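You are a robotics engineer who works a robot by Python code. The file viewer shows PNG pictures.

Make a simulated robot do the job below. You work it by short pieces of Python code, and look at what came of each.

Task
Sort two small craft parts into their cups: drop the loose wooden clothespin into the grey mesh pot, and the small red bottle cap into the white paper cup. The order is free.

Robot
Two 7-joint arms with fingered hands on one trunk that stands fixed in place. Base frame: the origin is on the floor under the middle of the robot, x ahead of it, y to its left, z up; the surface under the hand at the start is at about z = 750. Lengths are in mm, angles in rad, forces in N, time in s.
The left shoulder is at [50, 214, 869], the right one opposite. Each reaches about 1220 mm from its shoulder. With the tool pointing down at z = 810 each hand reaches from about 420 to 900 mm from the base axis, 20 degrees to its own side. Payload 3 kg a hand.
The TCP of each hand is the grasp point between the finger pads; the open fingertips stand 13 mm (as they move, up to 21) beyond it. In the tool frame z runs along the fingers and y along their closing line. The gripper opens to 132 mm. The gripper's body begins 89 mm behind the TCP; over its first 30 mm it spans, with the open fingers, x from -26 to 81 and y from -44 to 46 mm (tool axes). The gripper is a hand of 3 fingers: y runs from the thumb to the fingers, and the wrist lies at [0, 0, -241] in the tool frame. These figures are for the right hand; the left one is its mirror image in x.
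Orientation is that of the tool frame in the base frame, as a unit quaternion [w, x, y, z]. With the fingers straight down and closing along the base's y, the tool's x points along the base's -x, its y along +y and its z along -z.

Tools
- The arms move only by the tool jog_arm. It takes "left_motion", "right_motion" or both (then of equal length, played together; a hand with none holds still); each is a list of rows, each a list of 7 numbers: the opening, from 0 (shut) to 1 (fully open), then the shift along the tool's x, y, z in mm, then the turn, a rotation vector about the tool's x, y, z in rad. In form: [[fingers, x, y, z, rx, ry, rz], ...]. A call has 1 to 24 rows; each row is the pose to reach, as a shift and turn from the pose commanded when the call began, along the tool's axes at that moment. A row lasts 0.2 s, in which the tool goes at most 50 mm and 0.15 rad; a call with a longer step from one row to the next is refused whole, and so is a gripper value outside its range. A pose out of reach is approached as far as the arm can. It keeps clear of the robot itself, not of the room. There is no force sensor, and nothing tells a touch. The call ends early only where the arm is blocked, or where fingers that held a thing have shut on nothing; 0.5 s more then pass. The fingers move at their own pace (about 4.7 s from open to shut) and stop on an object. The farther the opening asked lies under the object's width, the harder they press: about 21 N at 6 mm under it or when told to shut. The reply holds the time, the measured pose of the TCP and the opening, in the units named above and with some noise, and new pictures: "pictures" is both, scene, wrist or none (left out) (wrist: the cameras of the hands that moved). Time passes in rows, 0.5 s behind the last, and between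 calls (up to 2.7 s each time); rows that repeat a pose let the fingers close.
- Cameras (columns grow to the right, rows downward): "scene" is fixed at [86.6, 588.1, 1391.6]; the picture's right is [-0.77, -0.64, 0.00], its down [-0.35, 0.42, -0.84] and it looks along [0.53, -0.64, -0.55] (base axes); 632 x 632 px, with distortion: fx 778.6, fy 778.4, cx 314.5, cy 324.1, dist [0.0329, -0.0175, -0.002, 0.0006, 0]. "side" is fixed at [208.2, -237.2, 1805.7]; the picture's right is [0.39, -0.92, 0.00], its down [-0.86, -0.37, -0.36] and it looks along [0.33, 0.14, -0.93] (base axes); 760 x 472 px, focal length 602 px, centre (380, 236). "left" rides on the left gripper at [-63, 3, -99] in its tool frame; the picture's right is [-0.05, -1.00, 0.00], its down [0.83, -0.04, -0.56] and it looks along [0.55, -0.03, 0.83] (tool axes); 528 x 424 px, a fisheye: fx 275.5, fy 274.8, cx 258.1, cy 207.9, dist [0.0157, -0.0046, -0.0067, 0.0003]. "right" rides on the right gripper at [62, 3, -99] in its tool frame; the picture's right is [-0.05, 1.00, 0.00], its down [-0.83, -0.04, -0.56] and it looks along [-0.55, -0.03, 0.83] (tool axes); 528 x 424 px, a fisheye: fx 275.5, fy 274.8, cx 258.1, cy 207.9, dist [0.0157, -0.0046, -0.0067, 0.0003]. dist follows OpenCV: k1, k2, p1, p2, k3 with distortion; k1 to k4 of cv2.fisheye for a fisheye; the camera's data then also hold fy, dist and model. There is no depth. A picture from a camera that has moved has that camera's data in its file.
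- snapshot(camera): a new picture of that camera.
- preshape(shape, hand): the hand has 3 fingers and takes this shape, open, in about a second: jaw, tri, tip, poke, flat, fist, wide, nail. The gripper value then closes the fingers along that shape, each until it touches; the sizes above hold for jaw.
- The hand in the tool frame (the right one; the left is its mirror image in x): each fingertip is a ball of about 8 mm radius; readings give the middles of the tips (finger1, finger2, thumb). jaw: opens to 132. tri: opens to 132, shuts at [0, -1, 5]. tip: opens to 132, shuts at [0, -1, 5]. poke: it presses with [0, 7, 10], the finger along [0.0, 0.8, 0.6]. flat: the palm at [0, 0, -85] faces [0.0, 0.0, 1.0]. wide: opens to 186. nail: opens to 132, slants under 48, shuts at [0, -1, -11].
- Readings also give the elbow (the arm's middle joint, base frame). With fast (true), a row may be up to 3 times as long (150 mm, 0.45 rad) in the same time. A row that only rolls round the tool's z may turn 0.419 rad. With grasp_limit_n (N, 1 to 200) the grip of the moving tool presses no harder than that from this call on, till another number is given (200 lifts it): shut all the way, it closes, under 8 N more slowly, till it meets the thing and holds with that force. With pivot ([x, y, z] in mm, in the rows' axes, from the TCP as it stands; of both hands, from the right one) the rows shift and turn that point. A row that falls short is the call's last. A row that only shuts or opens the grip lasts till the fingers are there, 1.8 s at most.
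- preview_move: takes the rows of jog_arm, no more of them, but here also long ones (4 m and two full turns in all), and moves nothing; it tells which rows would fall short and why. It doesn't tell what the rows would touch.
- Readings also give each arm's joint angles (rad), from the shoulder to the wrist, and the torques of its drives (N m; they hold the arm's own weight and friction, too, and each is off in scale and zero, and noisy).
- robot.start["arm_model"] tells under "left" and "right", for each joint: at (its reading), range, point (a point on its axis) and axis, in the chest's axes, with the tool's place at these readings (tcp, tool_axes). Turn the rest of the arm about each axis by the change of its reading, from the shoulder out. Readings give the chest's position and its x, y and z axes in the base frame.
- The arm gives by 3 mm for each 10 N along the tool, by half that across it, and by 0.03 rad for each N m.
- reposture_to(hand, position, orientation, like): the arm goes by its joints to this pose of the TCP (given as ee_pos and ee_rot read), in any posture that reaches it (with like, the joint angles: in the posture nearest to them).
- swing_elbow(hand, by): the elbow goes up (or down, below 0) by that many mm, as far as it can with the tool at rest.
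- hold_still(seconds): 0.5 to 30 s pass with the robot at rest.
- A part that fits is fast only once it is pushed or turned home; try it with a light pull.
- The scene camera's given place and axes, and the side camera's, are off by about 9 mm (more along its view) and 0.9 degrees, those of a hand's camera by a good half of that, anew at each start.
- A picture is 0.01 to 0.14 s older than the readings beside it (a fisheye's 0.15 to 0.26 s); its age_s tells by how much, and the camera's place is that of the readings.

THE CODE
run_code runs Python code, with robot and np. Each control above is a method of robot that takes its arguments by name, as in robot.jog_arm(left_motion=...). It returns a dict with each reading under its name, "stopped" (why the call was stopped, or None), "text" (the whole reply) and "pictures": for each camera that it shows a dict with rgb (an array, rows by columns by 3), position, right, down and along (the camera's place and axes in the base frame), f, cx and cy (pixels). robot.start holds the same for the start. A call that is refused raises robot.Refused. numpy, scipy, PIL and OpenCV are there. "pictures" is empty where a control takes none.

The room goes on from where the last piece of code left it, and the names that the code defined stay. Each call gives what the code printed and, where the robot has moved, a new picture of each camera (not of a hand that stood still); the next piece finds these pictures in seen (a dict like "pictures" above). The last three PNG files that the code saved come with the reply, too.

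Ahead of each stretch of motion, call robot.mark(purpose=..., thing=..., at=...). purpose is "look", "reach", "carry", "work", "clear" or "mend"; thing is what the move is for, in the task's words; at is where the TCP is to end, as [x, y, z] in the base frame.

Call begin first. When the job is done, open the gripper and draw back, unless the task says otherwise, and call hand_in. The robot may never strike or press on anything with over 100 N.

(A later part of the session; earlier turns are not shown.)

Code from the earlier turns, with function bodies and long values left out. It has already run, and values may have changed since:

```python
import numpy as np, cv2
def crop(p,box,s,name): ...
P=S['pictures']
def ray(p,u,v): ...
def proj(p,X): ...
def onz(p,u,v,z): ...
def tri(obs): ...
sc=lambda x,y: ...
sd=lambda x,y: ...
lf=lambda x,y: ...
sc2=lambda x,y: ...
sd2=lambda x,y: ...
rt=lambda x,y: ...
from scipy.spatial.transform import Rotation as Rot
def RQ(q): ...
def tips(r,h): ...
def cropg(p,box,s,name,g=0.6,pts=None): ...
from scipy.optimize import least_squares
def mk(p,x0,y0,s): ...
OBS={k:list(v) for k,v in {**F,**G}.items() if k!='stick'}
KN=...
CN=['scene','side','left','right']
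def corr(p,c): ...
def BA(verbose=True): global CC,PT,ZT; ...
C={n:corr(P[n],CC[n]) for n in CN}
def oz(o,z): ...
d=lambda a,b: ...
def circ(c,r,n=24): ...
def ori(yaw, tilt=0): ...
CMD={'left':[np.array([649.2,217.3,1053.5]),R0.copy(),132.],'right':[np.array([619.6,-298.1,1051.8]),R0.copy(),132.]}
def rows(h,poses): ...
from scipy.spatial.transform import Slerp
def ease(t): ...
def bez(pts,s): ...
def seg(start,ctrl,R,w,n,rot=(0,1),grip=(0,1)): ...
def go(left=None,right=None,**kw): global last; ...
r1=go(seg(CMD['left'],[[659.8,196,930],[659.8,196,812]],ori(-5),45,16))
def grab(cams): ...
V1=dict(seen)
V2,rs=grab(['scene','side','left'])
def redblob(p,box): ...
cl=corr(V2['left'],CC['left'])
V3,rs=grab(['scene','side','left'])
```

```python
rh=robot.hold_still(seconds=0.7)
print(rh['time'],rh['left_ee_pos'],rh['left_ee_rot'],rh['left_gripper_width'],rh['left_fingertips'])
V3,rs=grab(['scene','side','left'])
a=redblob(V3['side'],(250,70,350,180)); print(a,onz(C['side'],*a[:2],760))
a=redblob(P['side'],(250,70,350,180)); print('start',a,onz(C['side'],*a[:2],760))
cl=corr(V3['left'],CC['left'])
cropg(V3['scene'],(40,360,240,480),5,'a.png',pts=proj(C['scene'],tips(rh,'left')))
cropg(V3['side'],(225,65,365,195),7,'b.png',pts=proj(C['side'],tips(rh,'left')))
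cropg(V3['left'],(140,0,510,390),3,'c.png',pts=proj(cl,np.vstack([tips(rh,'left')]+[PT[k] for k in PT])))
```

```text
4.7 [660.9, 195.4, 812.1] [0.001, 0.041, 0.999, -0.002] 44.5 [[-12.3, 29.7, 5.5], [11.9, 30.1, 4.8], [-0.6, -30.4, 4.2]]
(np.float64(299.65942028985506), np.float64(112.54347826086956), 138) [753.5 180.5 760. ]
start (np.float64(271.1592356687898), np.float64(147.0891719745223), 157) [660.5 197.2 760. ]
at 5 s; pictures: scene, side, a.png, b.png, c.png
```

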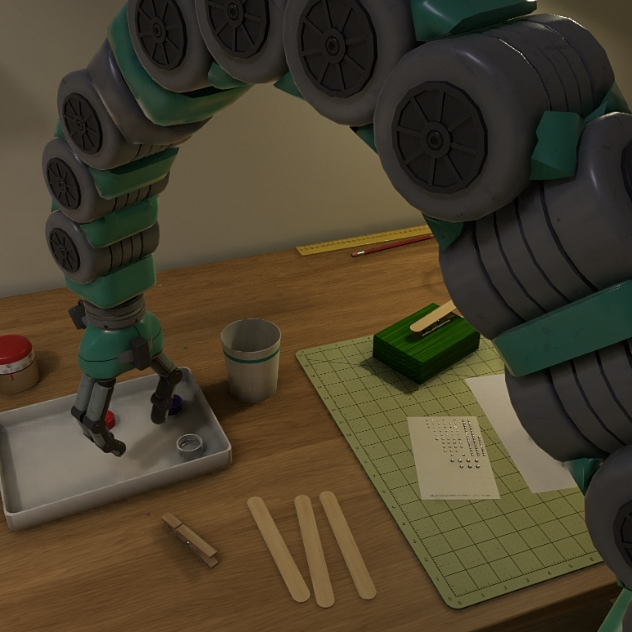

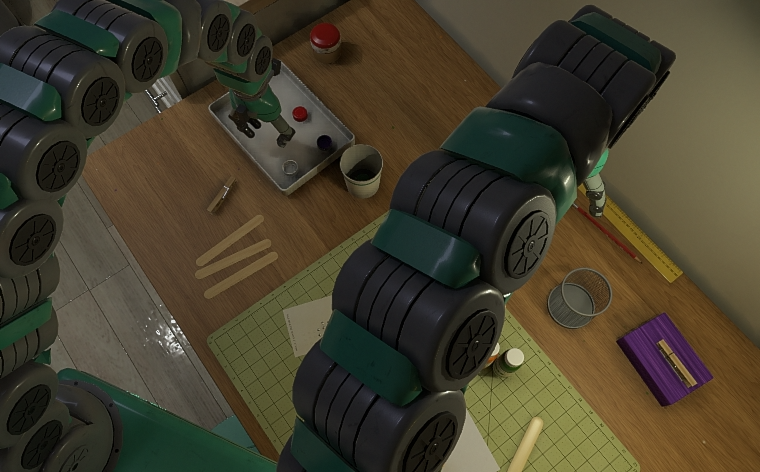

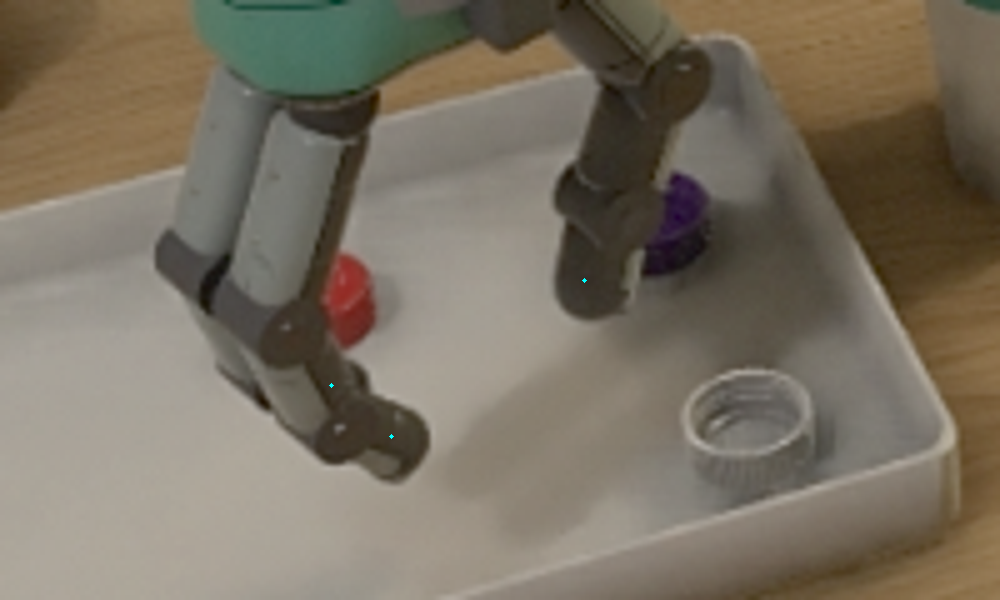

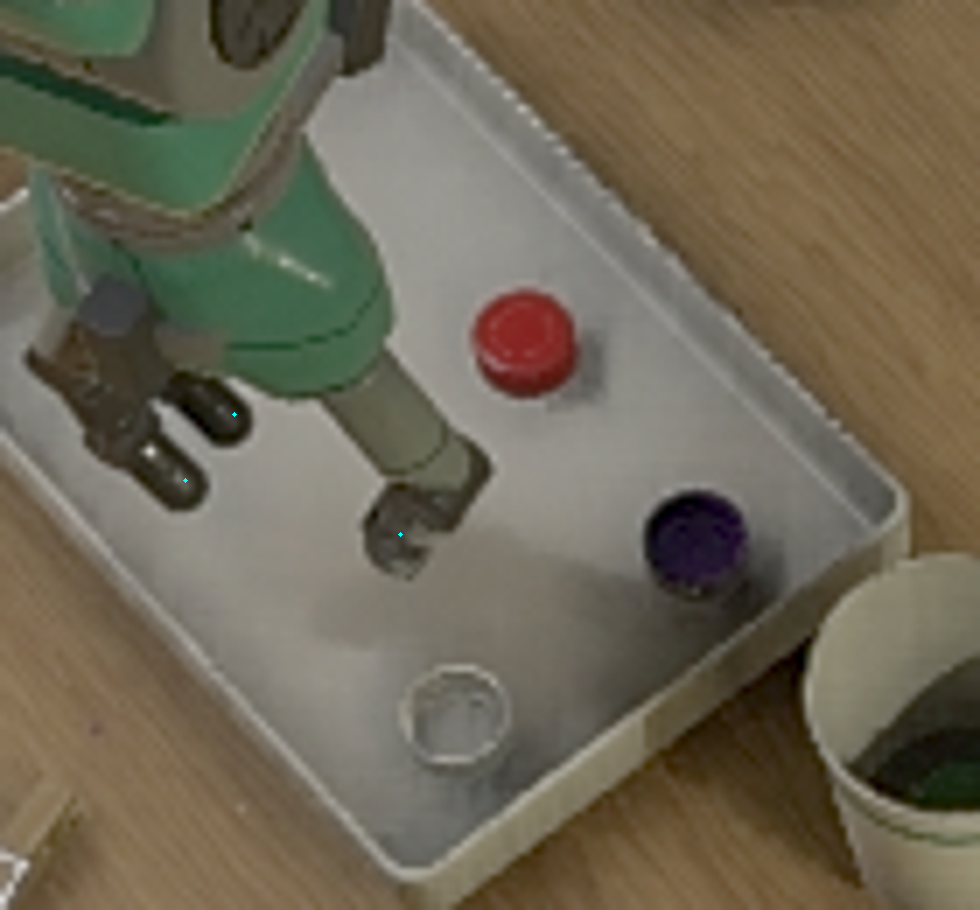

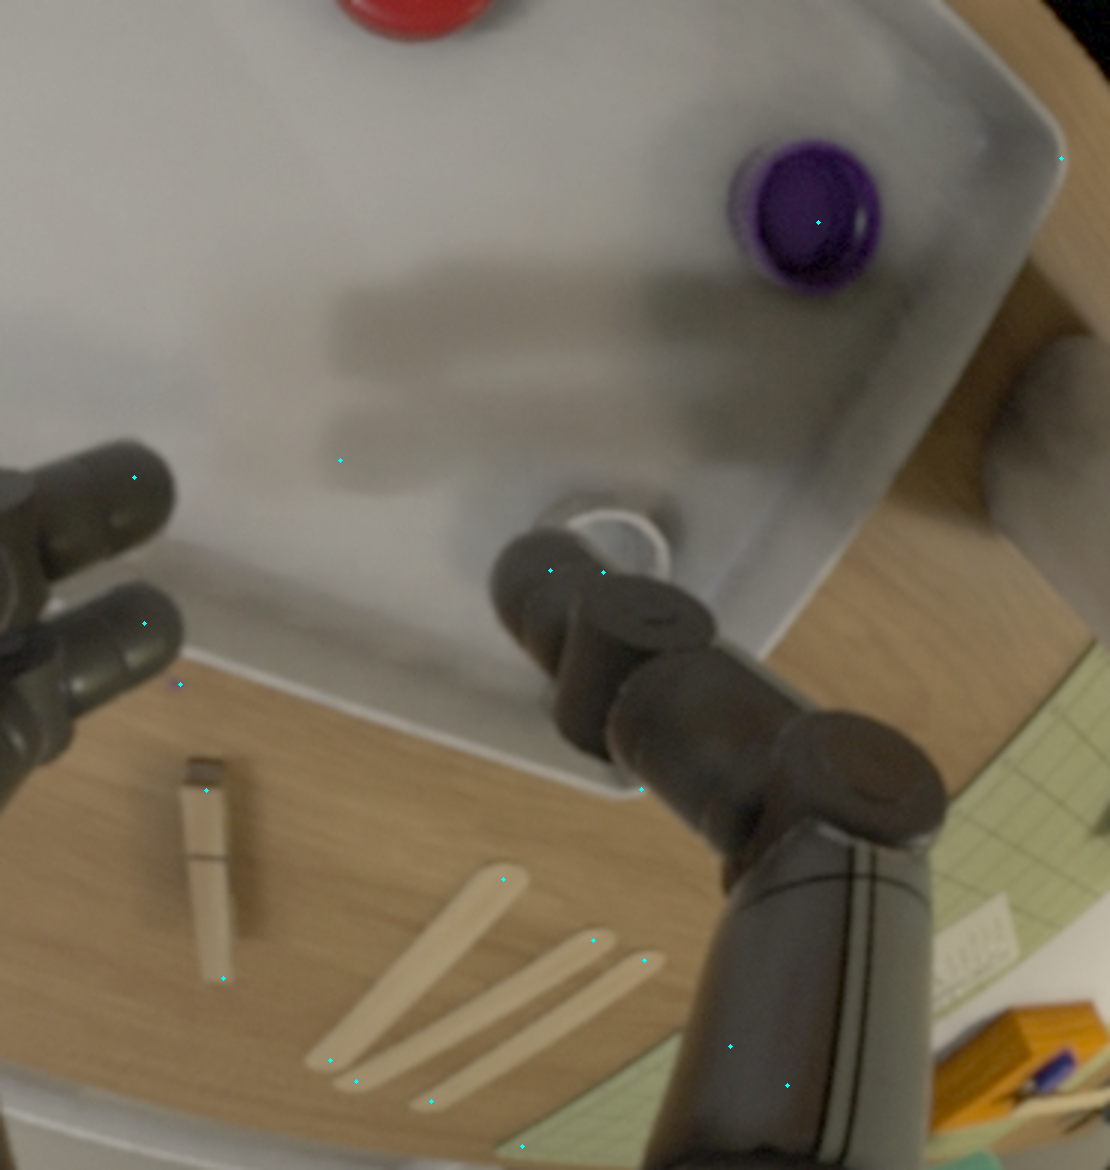

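```python
l6=mk(V3['left'],140,0,3); s6=mk(V3['scene'],40,360,5); d6=mk(V3['side'],225,65,7)
OBS['purple'].append(l6(816,217)); OBS['speck'].append(l6(176,684)); OBS['pinhead'].append(l6(203,786)); OBS['pintail'].append(l6(218,981))
OBS['traycorner2'].append(l6(1063,155)); OBS['s1a'].append(l6(502,879)); OBS['s1b'].append(l6(325,1060)); OBS['s2a'].append(l6(592,941)); OBS['s3a'].append(l6(643,962))
T=tips(rh,'left')
KN+=[(T[0],l6(124,491)),(T[1],l6(137,629)),(T[2],l6(544,582)),(T[1],s6(393,439)),(T[2],s6(591,284)),(T[0],d6(226,419)),(T[1],d6(181,485))]
BA()
C={n:corr(P[n],CC[n]) for n in CN}
for k in ('red','purple','grey','cup','pinhead','pintail','pot','traycorner','traycorner2'): print(k,PT[k])
print('cap',oz(d6(525,336),PT['red'][2]))
e=np.array([oz(l6(*q),PT['red'][2]-1) for q in [(338,1),(360,25),(415,41),(470,25),(492,1)]]); print(e)
s=least_squares(lambda c:np.linalg.norm(e[:,:2]-c,axis=1)-15,[753,180]); print(s.x,s.fun)
print('far wall',oz(d6(440,25),777.5),oz(d6(880,472),777.5))
```

```text
res gb1 left [0.3 2.2]
  kn scene [0.  0.5]
  kn scene [ 1.2 -0.3]
  kn scene [-0.2  0.1]
  kn scene [ 0.5 -0.1]
  kn scene [ 0.3 -0.4]
  kn scene [-0.2 -0.3]
  kn side [-0.1  0.1]
  kn side [-0.3  0.7]
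  kn side [-0.9 -0.3]
  kn side [1.2 0.9]
  kn left [-1.2  0.1]
  kn left [-0.6  3.7]
  kn left [-3.2  1.9]
  kn right [-0.8 -1.3]
  kn right [ 0.6 -1.1]
  kn right [0.7 1.6]
  kn left [ 1.3 -2.9]
  kn left [ 0.4 -0.2]
  kn left [-0.2 -2.3]
  kn scene [0.2 0. ]
  kn scene [-0.9 -0.3]
  kn side [ 0.8 -0.2]
  kn side [ 0.1 -0.1]
scene [11.2  2.1  0.1] [0.04, -0.03, -0.07]
side [-1.7  9.5  8.9] [0.38, -0.32, 0.04]
left [1.8 2.2 2.3] [0.33, 0.23, 0.33]
right [-0.5 -2.9 -1. ] [0.14, -0.17, -0.07]
table 750.1831576799623
red [661.1 195.8 765.3]
purple [711.1 105.4 766.8]
grey [635.1 141.9 765.9]
cup [664.4   2.2 833.7]
pinhead [573.6 233.8 762.1]
pintail [491.4 241.4 768.2]
pot [ 585.9 -434.   844.5]
traycorner [582.2 127.7 777.8]
traycorner2 [735.7  53.  779.1]
cap [752.  178.5 765.3]
[[744.6 192.2 764.3]
 [740.2 188.7 764.3]
 [737.2 179.8 764.3]
 [740.2 170.6 764.3]
 [744.7 166.9 764.3]]
[752.3 179.6] [-0.3  0.2  0.1  0.  -0.2]
far wall [831.1 242.7 777.5] [744.3  63.2 777.5]
at 5 s; pictures: none, as the robot has not moved
```

```python
robot.mark(purpose='reach',thing='small red bottle cap',at=[752,178,767])
pth=seg(CMD['left'],[[735,182,815],[750.8,178.7,815],[750.8,178.7,800],[750.8,178.7,767]],ori(-22),45,10)
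print(np.array([p[0] for p in pth]))
r2=go(pth,pictures='both')
T=tips(r2,'left');print(T)
V4,_=grab(['scene','side','left'])
cap=np.array([752.3,179.4,765.3])
pts=np.vstack([T,circ(cap,15)])
cropg(V4['scene'],(40,360,200,470),6,'a.png',pts=proj(C['scene'],pts))
cropg(V4['left'],(130,90,390,290),4,'c.png',pts=proj(corr(V4['left'],CC['left']),pts))
```

```text
[[662.9 195.4 812.1]
 [671.8 193.8 812.5]
 [685.7 191.2 812.9]
 [703.1 187.9 813.3]
 [722.5 184.2 812.8]
 [741.2 180.6 808.1]
 [749.7 178.9 793.3]
 [750.7 178.7 779.2]
 [750.8 178.7 770.1]
 [750.8 178.7 767. ]]
stopped: None
time: 7.1
left_ee_pos: [751.2, 180.5, 768.2]
left_ee_rot: [-0.002, 0.191, 0.982, 0.001]
left_gripper_width: 44.5
left_shape: jaw
left_fingertips: [[-12.3, 29.7, 5.5], [11.9, 30.1, 4.8], [-0.6, -30.4, 4.2]]
left_joint angles: [-0.026, 0.354, -0.019, 0.241, 0.017, 0.372, 1.237]
left_joint torques: [0.28, -13.31, 0.47, -0.22, 0.04, -0.31, -0.08]
left_elbow: [546.2, 189.7, 1195.5]
right_ee_pos: [619.5, -298.3, 1051.4]
right_ee_rot: [0.0, 0.0, 1.0, -0.001]
right_gripper_width: 132.0
right_shape: jaw
right_fingertips: [[11.3, 73.3, 5.5], [-11.7, 73.9, 5.2], [-0.4, -75.0, 4.8]]
right_joint angles: [0.522, 0.147, -0.26, 0.267, 0.466, 0.525, -1.85]
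right_joint torques: [-1.62, -16.66, 6.74, -2.11, -0.2, -0.01, 0.05]
right_elbow: [386.0, -229.1, 1395.1]
left joints allow a turn about the tool's z of: [4.189, -1.745]
chest position: [-0.9, -0.7, 953.3]
chest axes: [[1.0, 0.0001, 0.0001], [-0.0001, 1.0, 0.0], [-0.0001, 0.0, 1.0]]
[[773.7 203.4 762.7]
 [751.4 212.9 763.5]
 [740.3 152.1 764. ]]
at 7 s; pictures: scene, left, side, a.png, c.png
```

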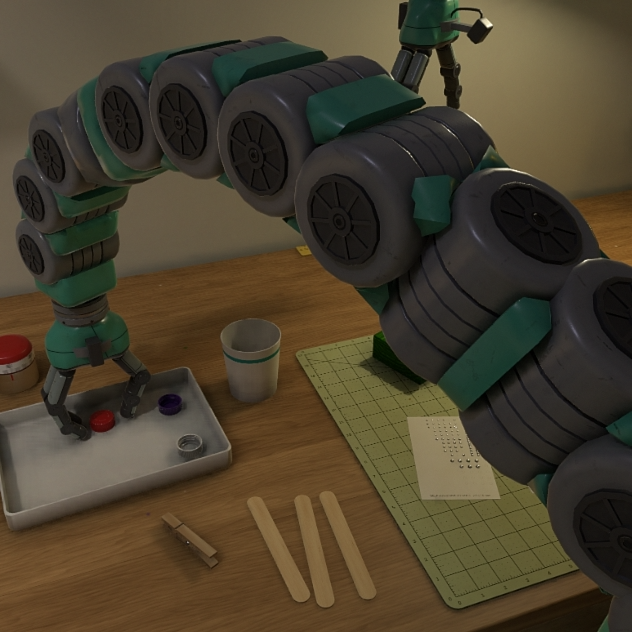

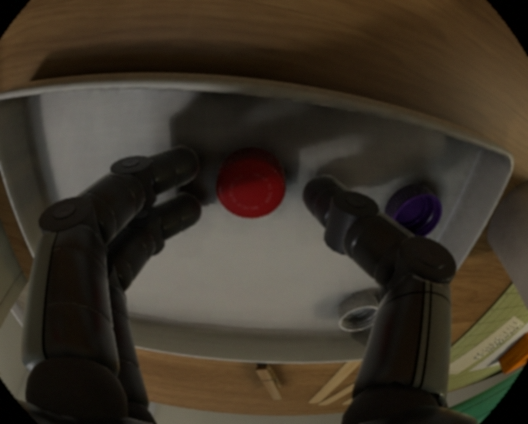

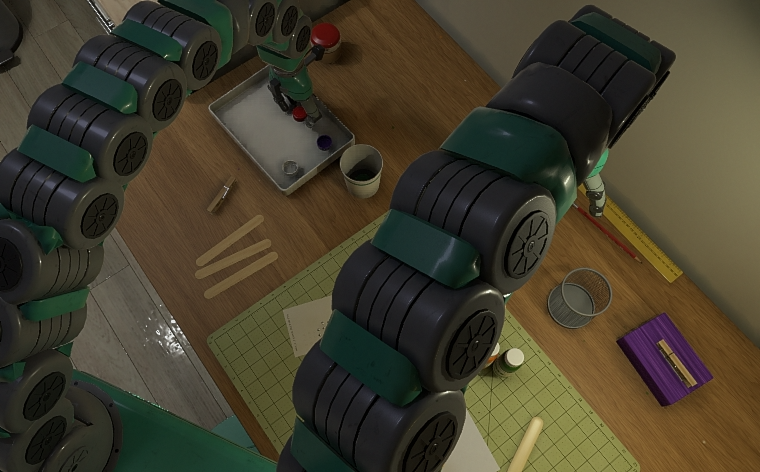

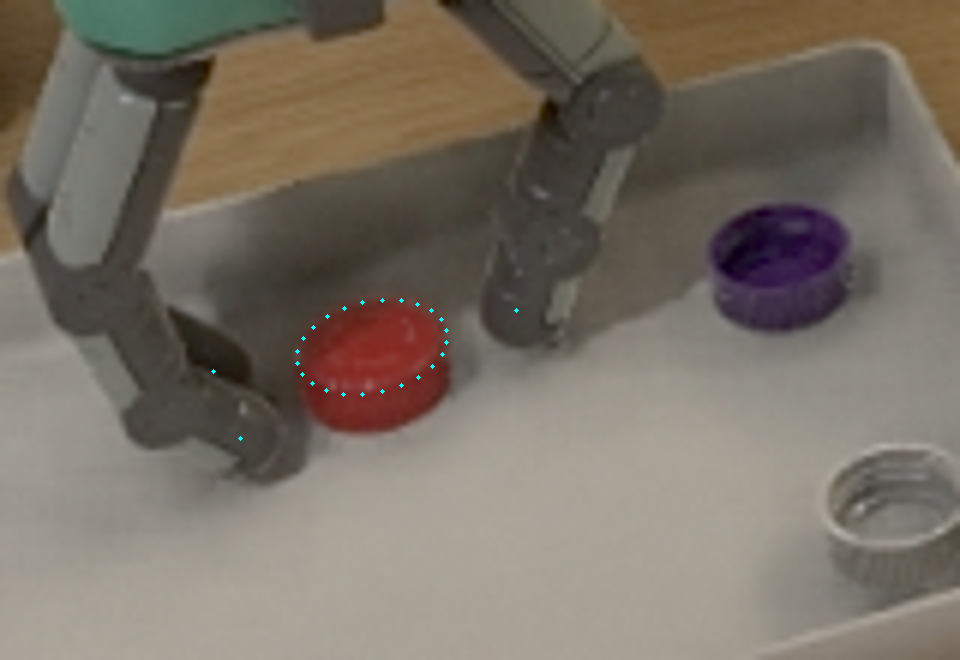

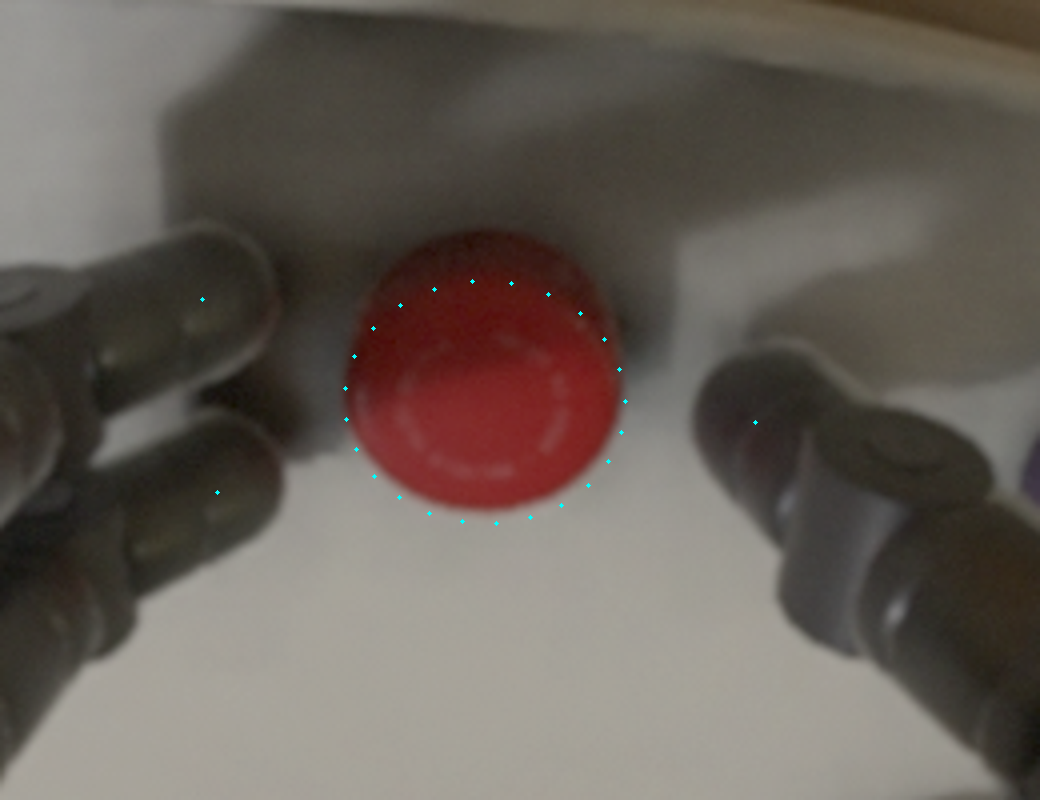

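```python
p,Rc,w=CMD['left']; p=p+[0,0,0.6]
r3=go([(p,Rc,0)]*7,grasp_limit_n=8,pictures='both')
T=tips(r3,'left');print(T)
V4,_=grab(['scene','left'])
cropg(V4['scene'],(40,360,200,470),6,'a.png',pts=proj(C['scene'],T))
cropg(V4['left'],(130,90,390,290),4,'c.png',pts=proj(corr(V4['left'],CC['left']),T))
```

```text
stopped: None
time: 9.9
left_ee_pos: [748.9, 178.8, 767.8]
left_ee_rot: [-0.001, 0.191, 0.982, 0.0]
left_gripper_width: 23.7
left_shape: jaw
left_fingertips: [[-11.7, 20.5, 4.6], [12.0, 19.0, 4.8], [1.0, -18.9, 3.6]]
left_joint angles: [-0.028, 0.354, -0.017, 0.243, 0.019, 0.372, 1.236]
left_joint torques: [0.35, -14.74, 0.81, 0.37, -0.07, 0.41, -0.07]
left_elbow: [547.8, 190.0, 1195.8]
right_ee_pos: [619.5, -298.4, 1051.4]
right_ee_rot: [0.0, 0.0, 1.0, -0.001]
right_gripper_width: 132.0
right_shape: jaw
right_fingertips: [[11.3, 73.3, 5.5], [-11.7, 73.9, 5.2], [-0.4, -75.0, 4.8]]
right_joint angles: [0.522, 0.147, -0.26, 0.267, 0.468, 0.525, -1.85]
right_joint torques: [-1.31, -17.01, 6.96, -2.68, 0.0, -0.04, 0.09]
right_elbow: [386.0, -229.1, 1395.1]
left joints allow a turn about the tool's z of: [4.189, -1.745]
chest position: [-0.9, -0.7, 953.3]
chest axes: [[1.0, 0.0, 0.0], [0.0, 1.0, 0.0], [0.0, 0.0, 1.0]]
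[[767.4 193.4 763.2]
 [744.9 200.9 763. ]
 [740.9 161.7 764.2]]
at 10 s; pictures: scene, left, side, a.png, c.png
```

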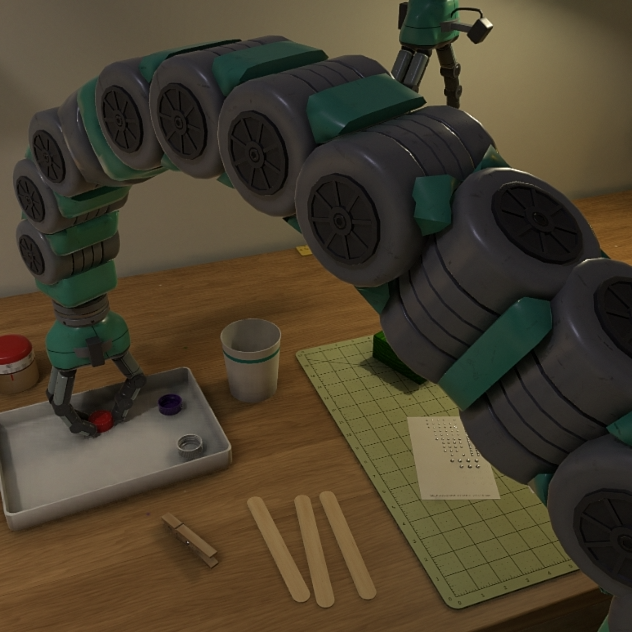

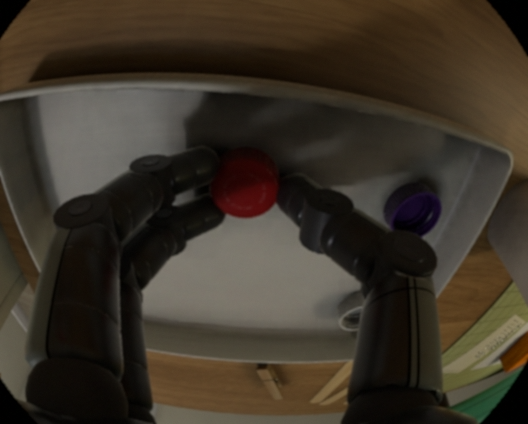

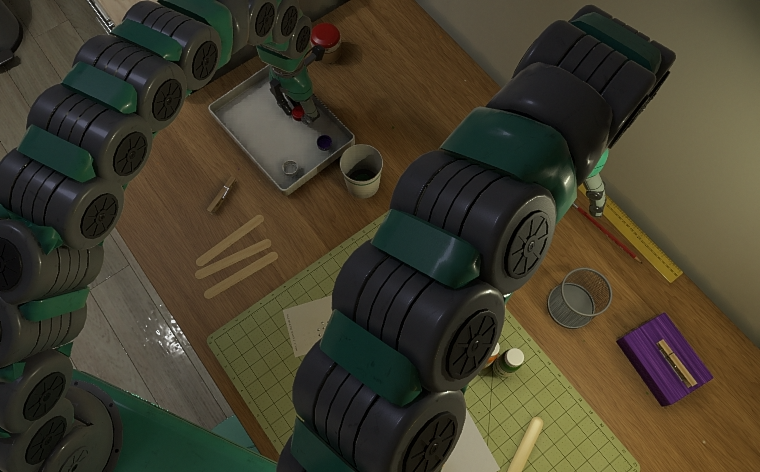

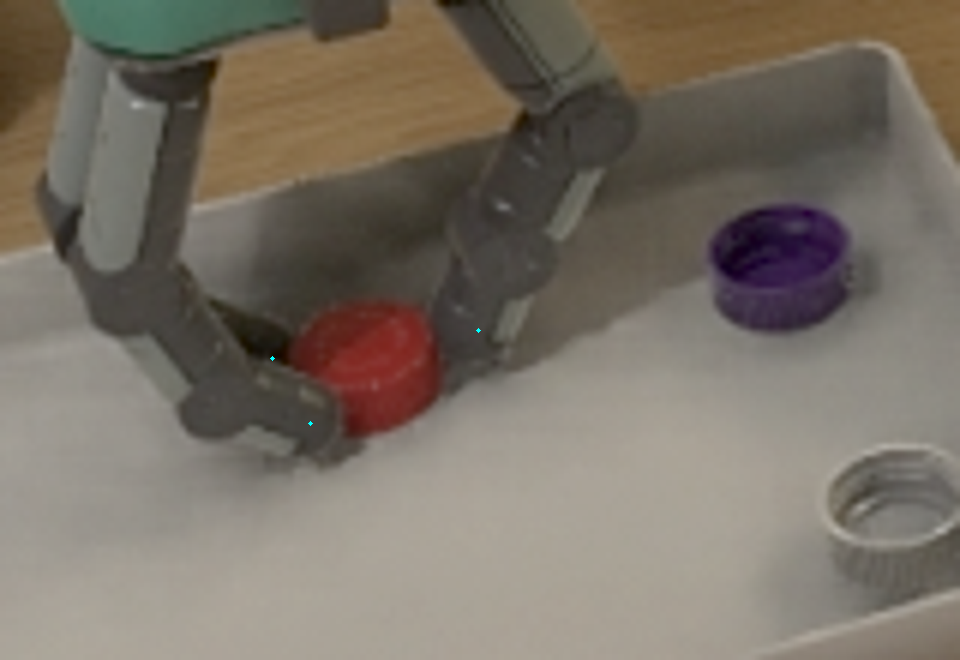

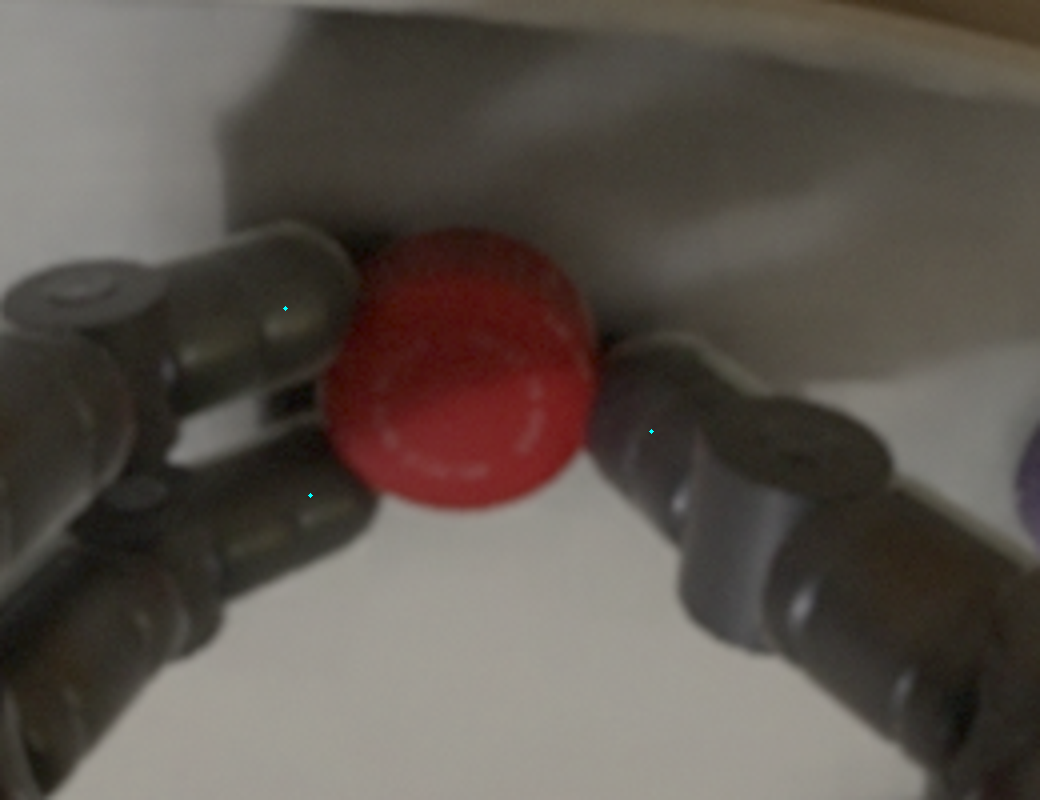

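```python
robot.mark(purpose='carry',thing='small red bottle cap',at=[664,0,855])
p=CMD['left'][0]
pth=seg(CMD['left'],[p+[0,0,60],p+[0,0,140],[690,50,900],[664,0,905],[664,0,855]],ori(-20),0,17,rot=(0.3,0.9))
print(np.array([p[0] for p in pth]))
r4=go(pth,pictures='both')
T=tips(r4,'left');print(T)
V5,_=grab(['scene','left','side'])
pts=np.vstack([T,circ(PT['cup'],38)])
cropg(V5['scene'],(180,270,330,410),6,'a.png',pts=proj(C['scene'],pts))
cropg(V5['left'],(130,50,390,290),4,'c.png',pts=proj(corr(V5['left'],CC['left']),pts))
```

```text
[[750.8 178.7 770.1]
 [750.8 178.7 777.6]
 [750.6 178.3 789.8]
 [749.8 176.6 806.2]
 [747.6 171.9 825.7]
 [742.9 162.1 846.1]
 [735.2 146.  864.3]
 [725.3 125.3 878.1]
 [714.1 102.1 887.2]
 [702.6  78.3 892.1]
 [691.5  55.4 893.5]
 [681.3  34.6 891.4]
 [672.7  17.3 885.6]
 [666.9   5.7 875.8]
 [664.5   1.  864.9]
 [664.    0.1 857.5]
 [664.    0.  855. ]]
stopped: None
time: 13.6
left_ee_pos: [663.9, -2.5, 855.7]
left_ee_rot: [0.001, 0.175, 0.985, 0.0]
left_gripper_width: 23.5
left_shape: jaw
left_fingertips: [[-11.7, 20.5, 4.6], [12.0, 19.0, 4.8], [1.0, -18.9, 3.6]]
left_joint angles: [-0.208, 0.271, -0.11, 0.297, 0.166, 0.379, 1.517]
left_joint torques: [0.11, -20.18, 2.53, -4.4, -0.06, -0.01, -0.04]
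left_elbow: [463.9, 59.6, 1281.0]
right_ee_pos: [619.5, -298.3, 1051.4]
right_ee_rot: [0.0, 0.0, 1.0, -0.001]
right_gripper_width: 132.0
right_shape: jaw
right_fingertips: [[11.3, 73.3, 5.5], [-11.7, 73.9, 5.2], [-0.4, -75.0, 4.8]]
right_joint angles: [0.522, 0.147, -0.26, 0.267, 0.466, 0.525, -1.85]
right_joint torques: [-0.96, -16.71, 6.72, -2.43, -0.08, -0.11, 0.06]
right_elbow: [386.0, -229.1, 1395.1]
left joints allow a turn about the tool's z of: [4.538, -1.396]
chest position: [-0.9, -0.7, 953.3]
chest axes: [[1.0, 0.0, 0.0], [0.0, 1.0, 0.0], [0.0, 0.0, 1.0]]
[[682.   12.7 851.1]
 [659.2  19.5 850.9]
 [656.5 -19.9 852.1]]
at 14 s; pictures: scene, left, side, a.png, c.png
```

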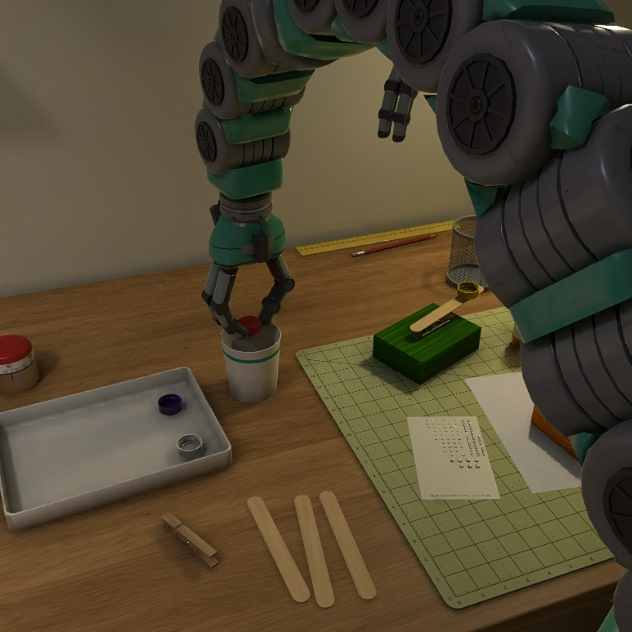

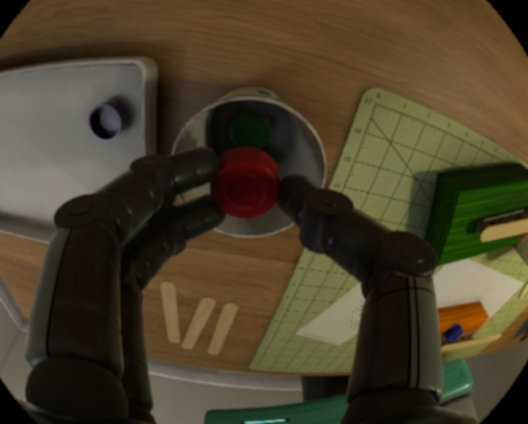

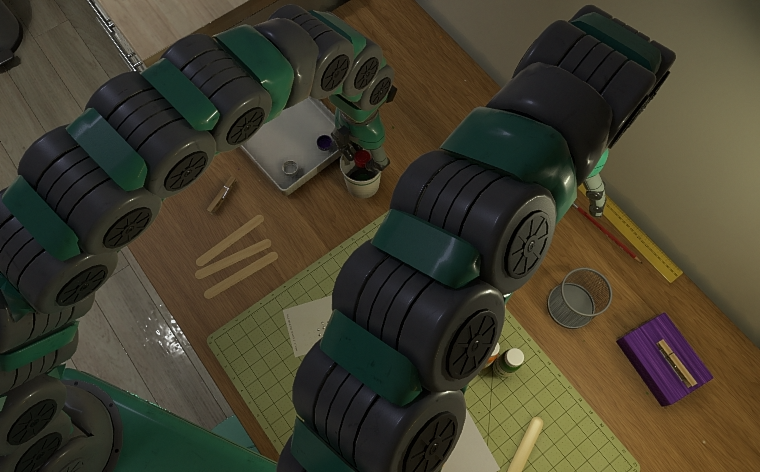

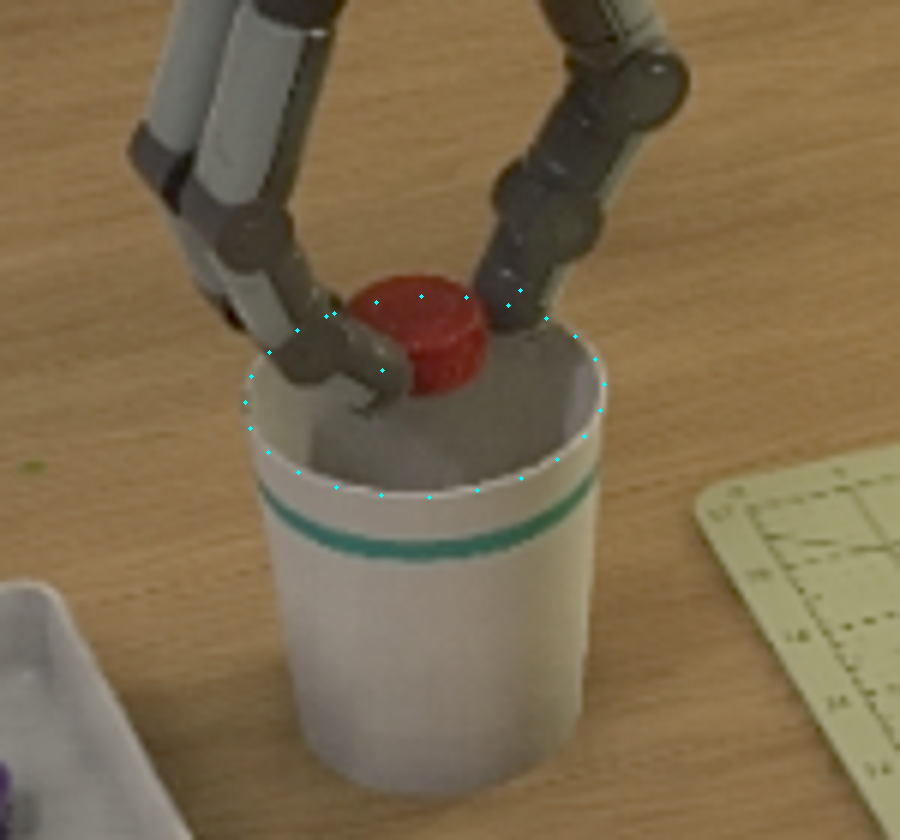

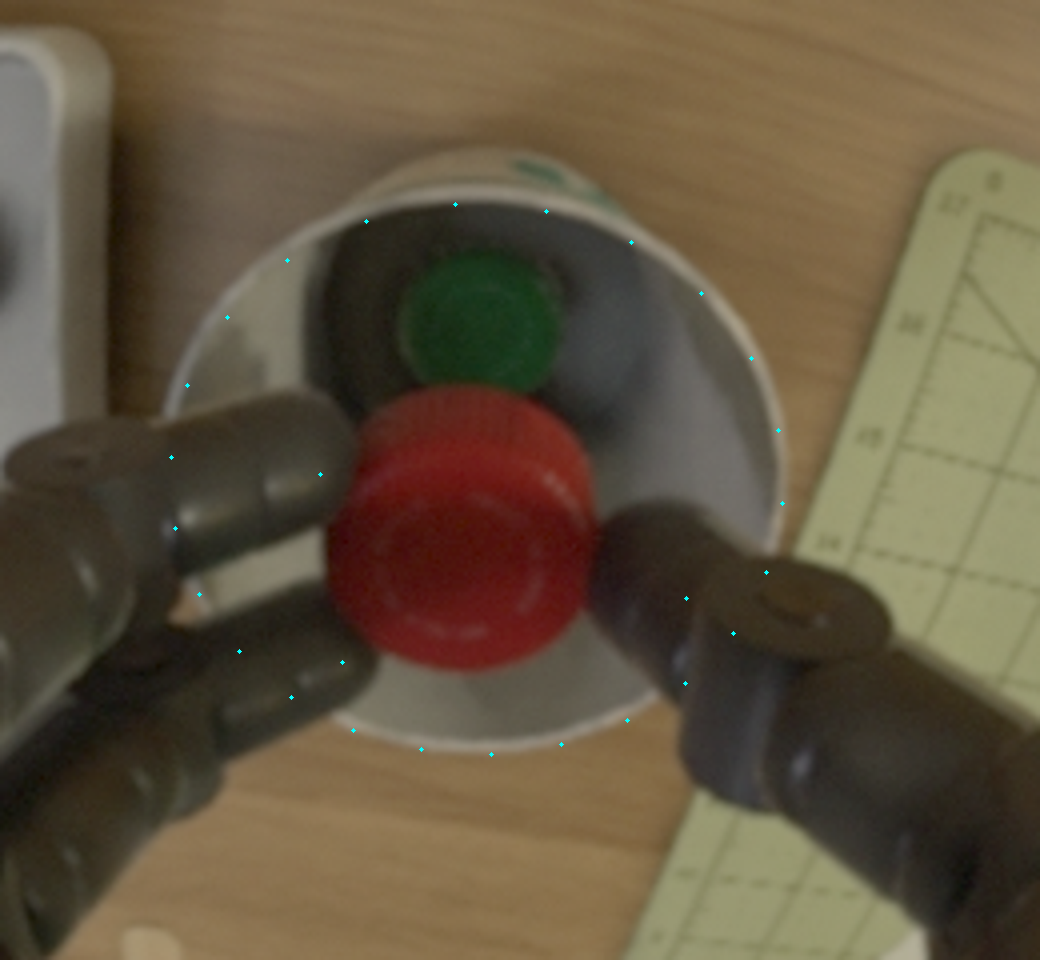

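```python
robot.mark(purpose='clear',thing='small red bottle cap',at=[664,0,855])
p,Rc,w=CMD['left']
r5=go([(p,Rc,36)]*2,pictures='both')
V6,_=grab(['scene','left','side'])
cropg(V6['scene'],(130,270,330,590),3,'a.png',pts=proj(C['scene'],[PT['pinhead'],PT['pintail']]))
cropg(V6['left'],(130,50,390,290),4,'c.png')
```

```text
stopped: None
time: 15.0
left_ee_pos: [663.8, -2.4, 855.8]
left_ee_rot: [0.001, 0.175, 0.985, 0.0]
left_gripper_width: 35.8
left_shape: jaw
left_fingertips: [[-11.6, 26.0, 4.6], [11.9, 25.7, 5.1], [0.1, -26.9, 3.8]]
left_joint angles: [-0.208, 0.271, -0.11, 0.297, 0.166, 0.379, 1.517]
left_joint torques: [0.37, -19.16, 2.33, -3.88, -0.05, -0.09, -0.05]
left_elbow: [463.9, 59.6, 1281.0]
right_ee_pos: [619.5, -298.3, 1051.4]
right_ee_rot: [0.0, 0.0, 1.0, -0.001]
right_gripper_width: 132.0
right_shape: jaw
right_fingertips: [[11.3, 73.3, 5.5], [-11.7, 73.9, 5.2], [-0.4, -75.0, 4.8]]
right_joint angles: [0.522, 0.147, -0.26, 0.267, 0.466, 0.525, -1.85]
right_joint torques: [-1.57, -16.81, 6.44, -2.29, -0.07, 0.01, 0.02]
right_elbow: [386.0, -229.1, 1395.1]
left joints allow a turn about the tool's z of: [4.538, -1.396]
chest position: [-0.9, -0.7, 953.3]
chest axes: [[1.0, 0.0, 0.0], [0.0, 1.0, 0.0], [0.0, 0.0, 1.0]]
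at 15 s; pictures: scene, left, side, a.png, c.png
```

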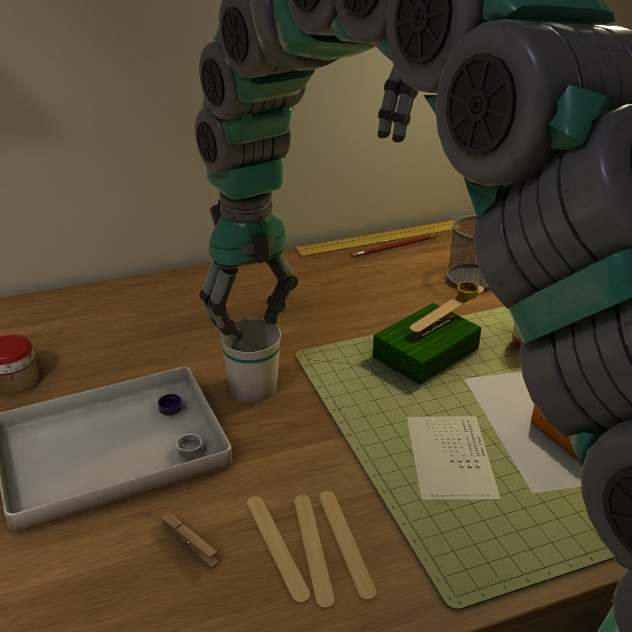

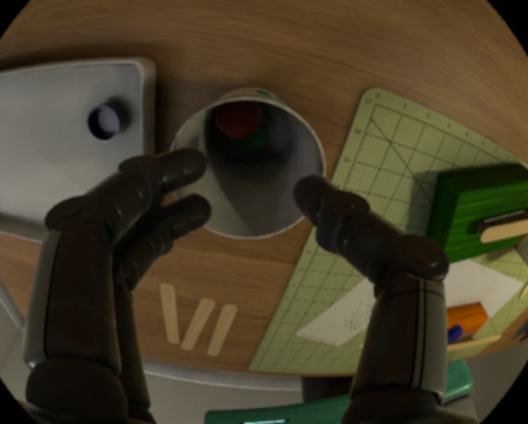

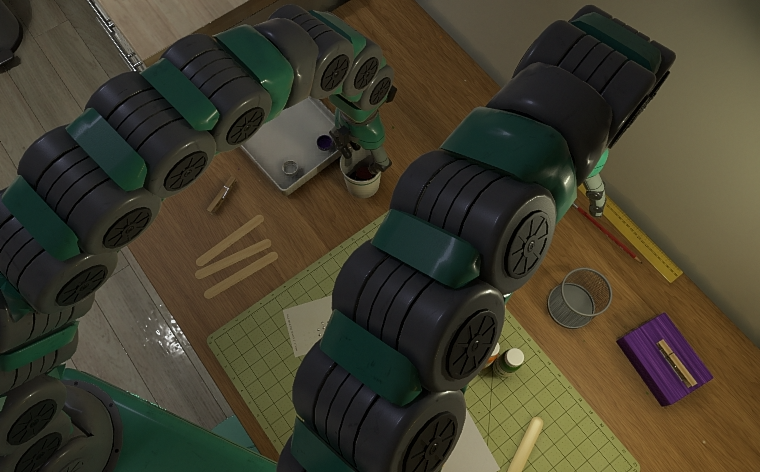

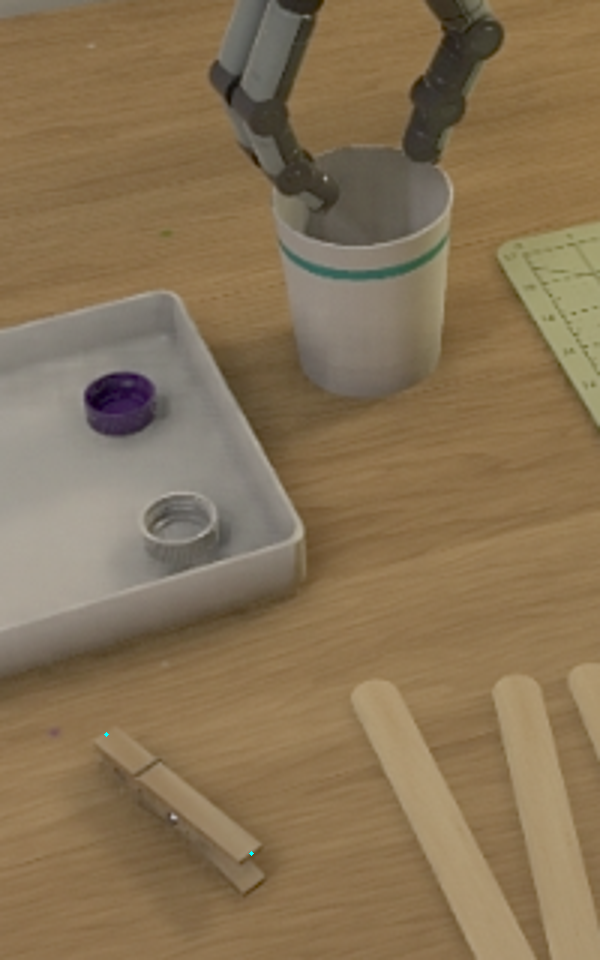

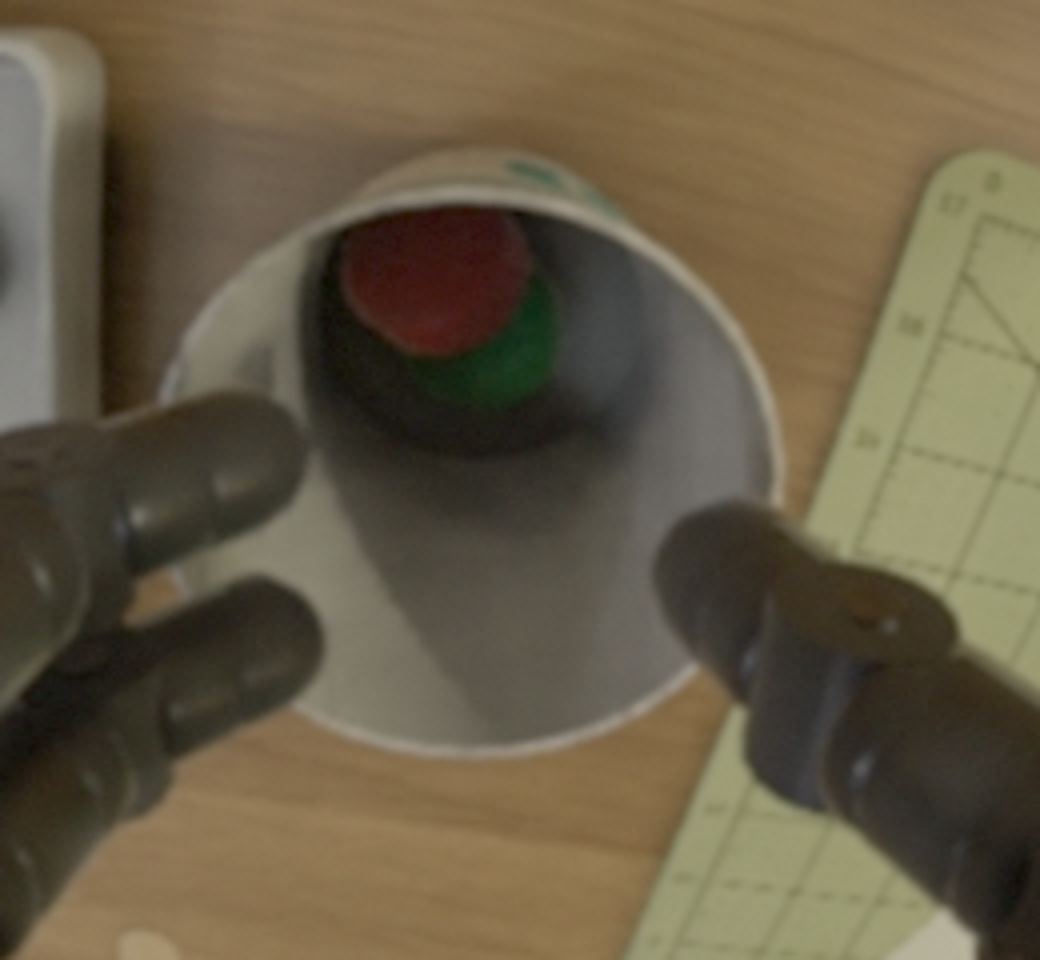

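```python
l7=mk(P['left'],400,160,6)
print('table right end',oz(l7(768,815),750),oz(l7(640,940),750),oz(l7(420,1120),750))
print('gun mat',oz(l7(680,732),750),oz(l7(550,750),750),'blue',oz(l7(755,610),750))
print('far edge',onz(C['side'],760,343,750),onz(C['side'],690,279,750),onz(C['side'],415,0,750))
cropg(V6['left'],(330,120,528,380),4,'a.png')
cropg(V6['side'],(460,230,760,472),4,'b.png')
cropg(P['right'],(0,0,528,424),2,'c.png')
```

```text
table right end [  50.2 -967.8  750. ] [ -77.  -917.5  750. ] [-285.8 -824.5  750. ]
gun mat [ 174.4 -710.8  750. ] [ 181.6 -566.6  750. ] blue [ 272.3 -699.2  750. ]
far edge [ 651.5 -756.4  750. ] [ 719.3 -619.4  750. ] [1119.8   77.3  750. ]
at 15 s; pictures: a.png, b.png, c.png
```

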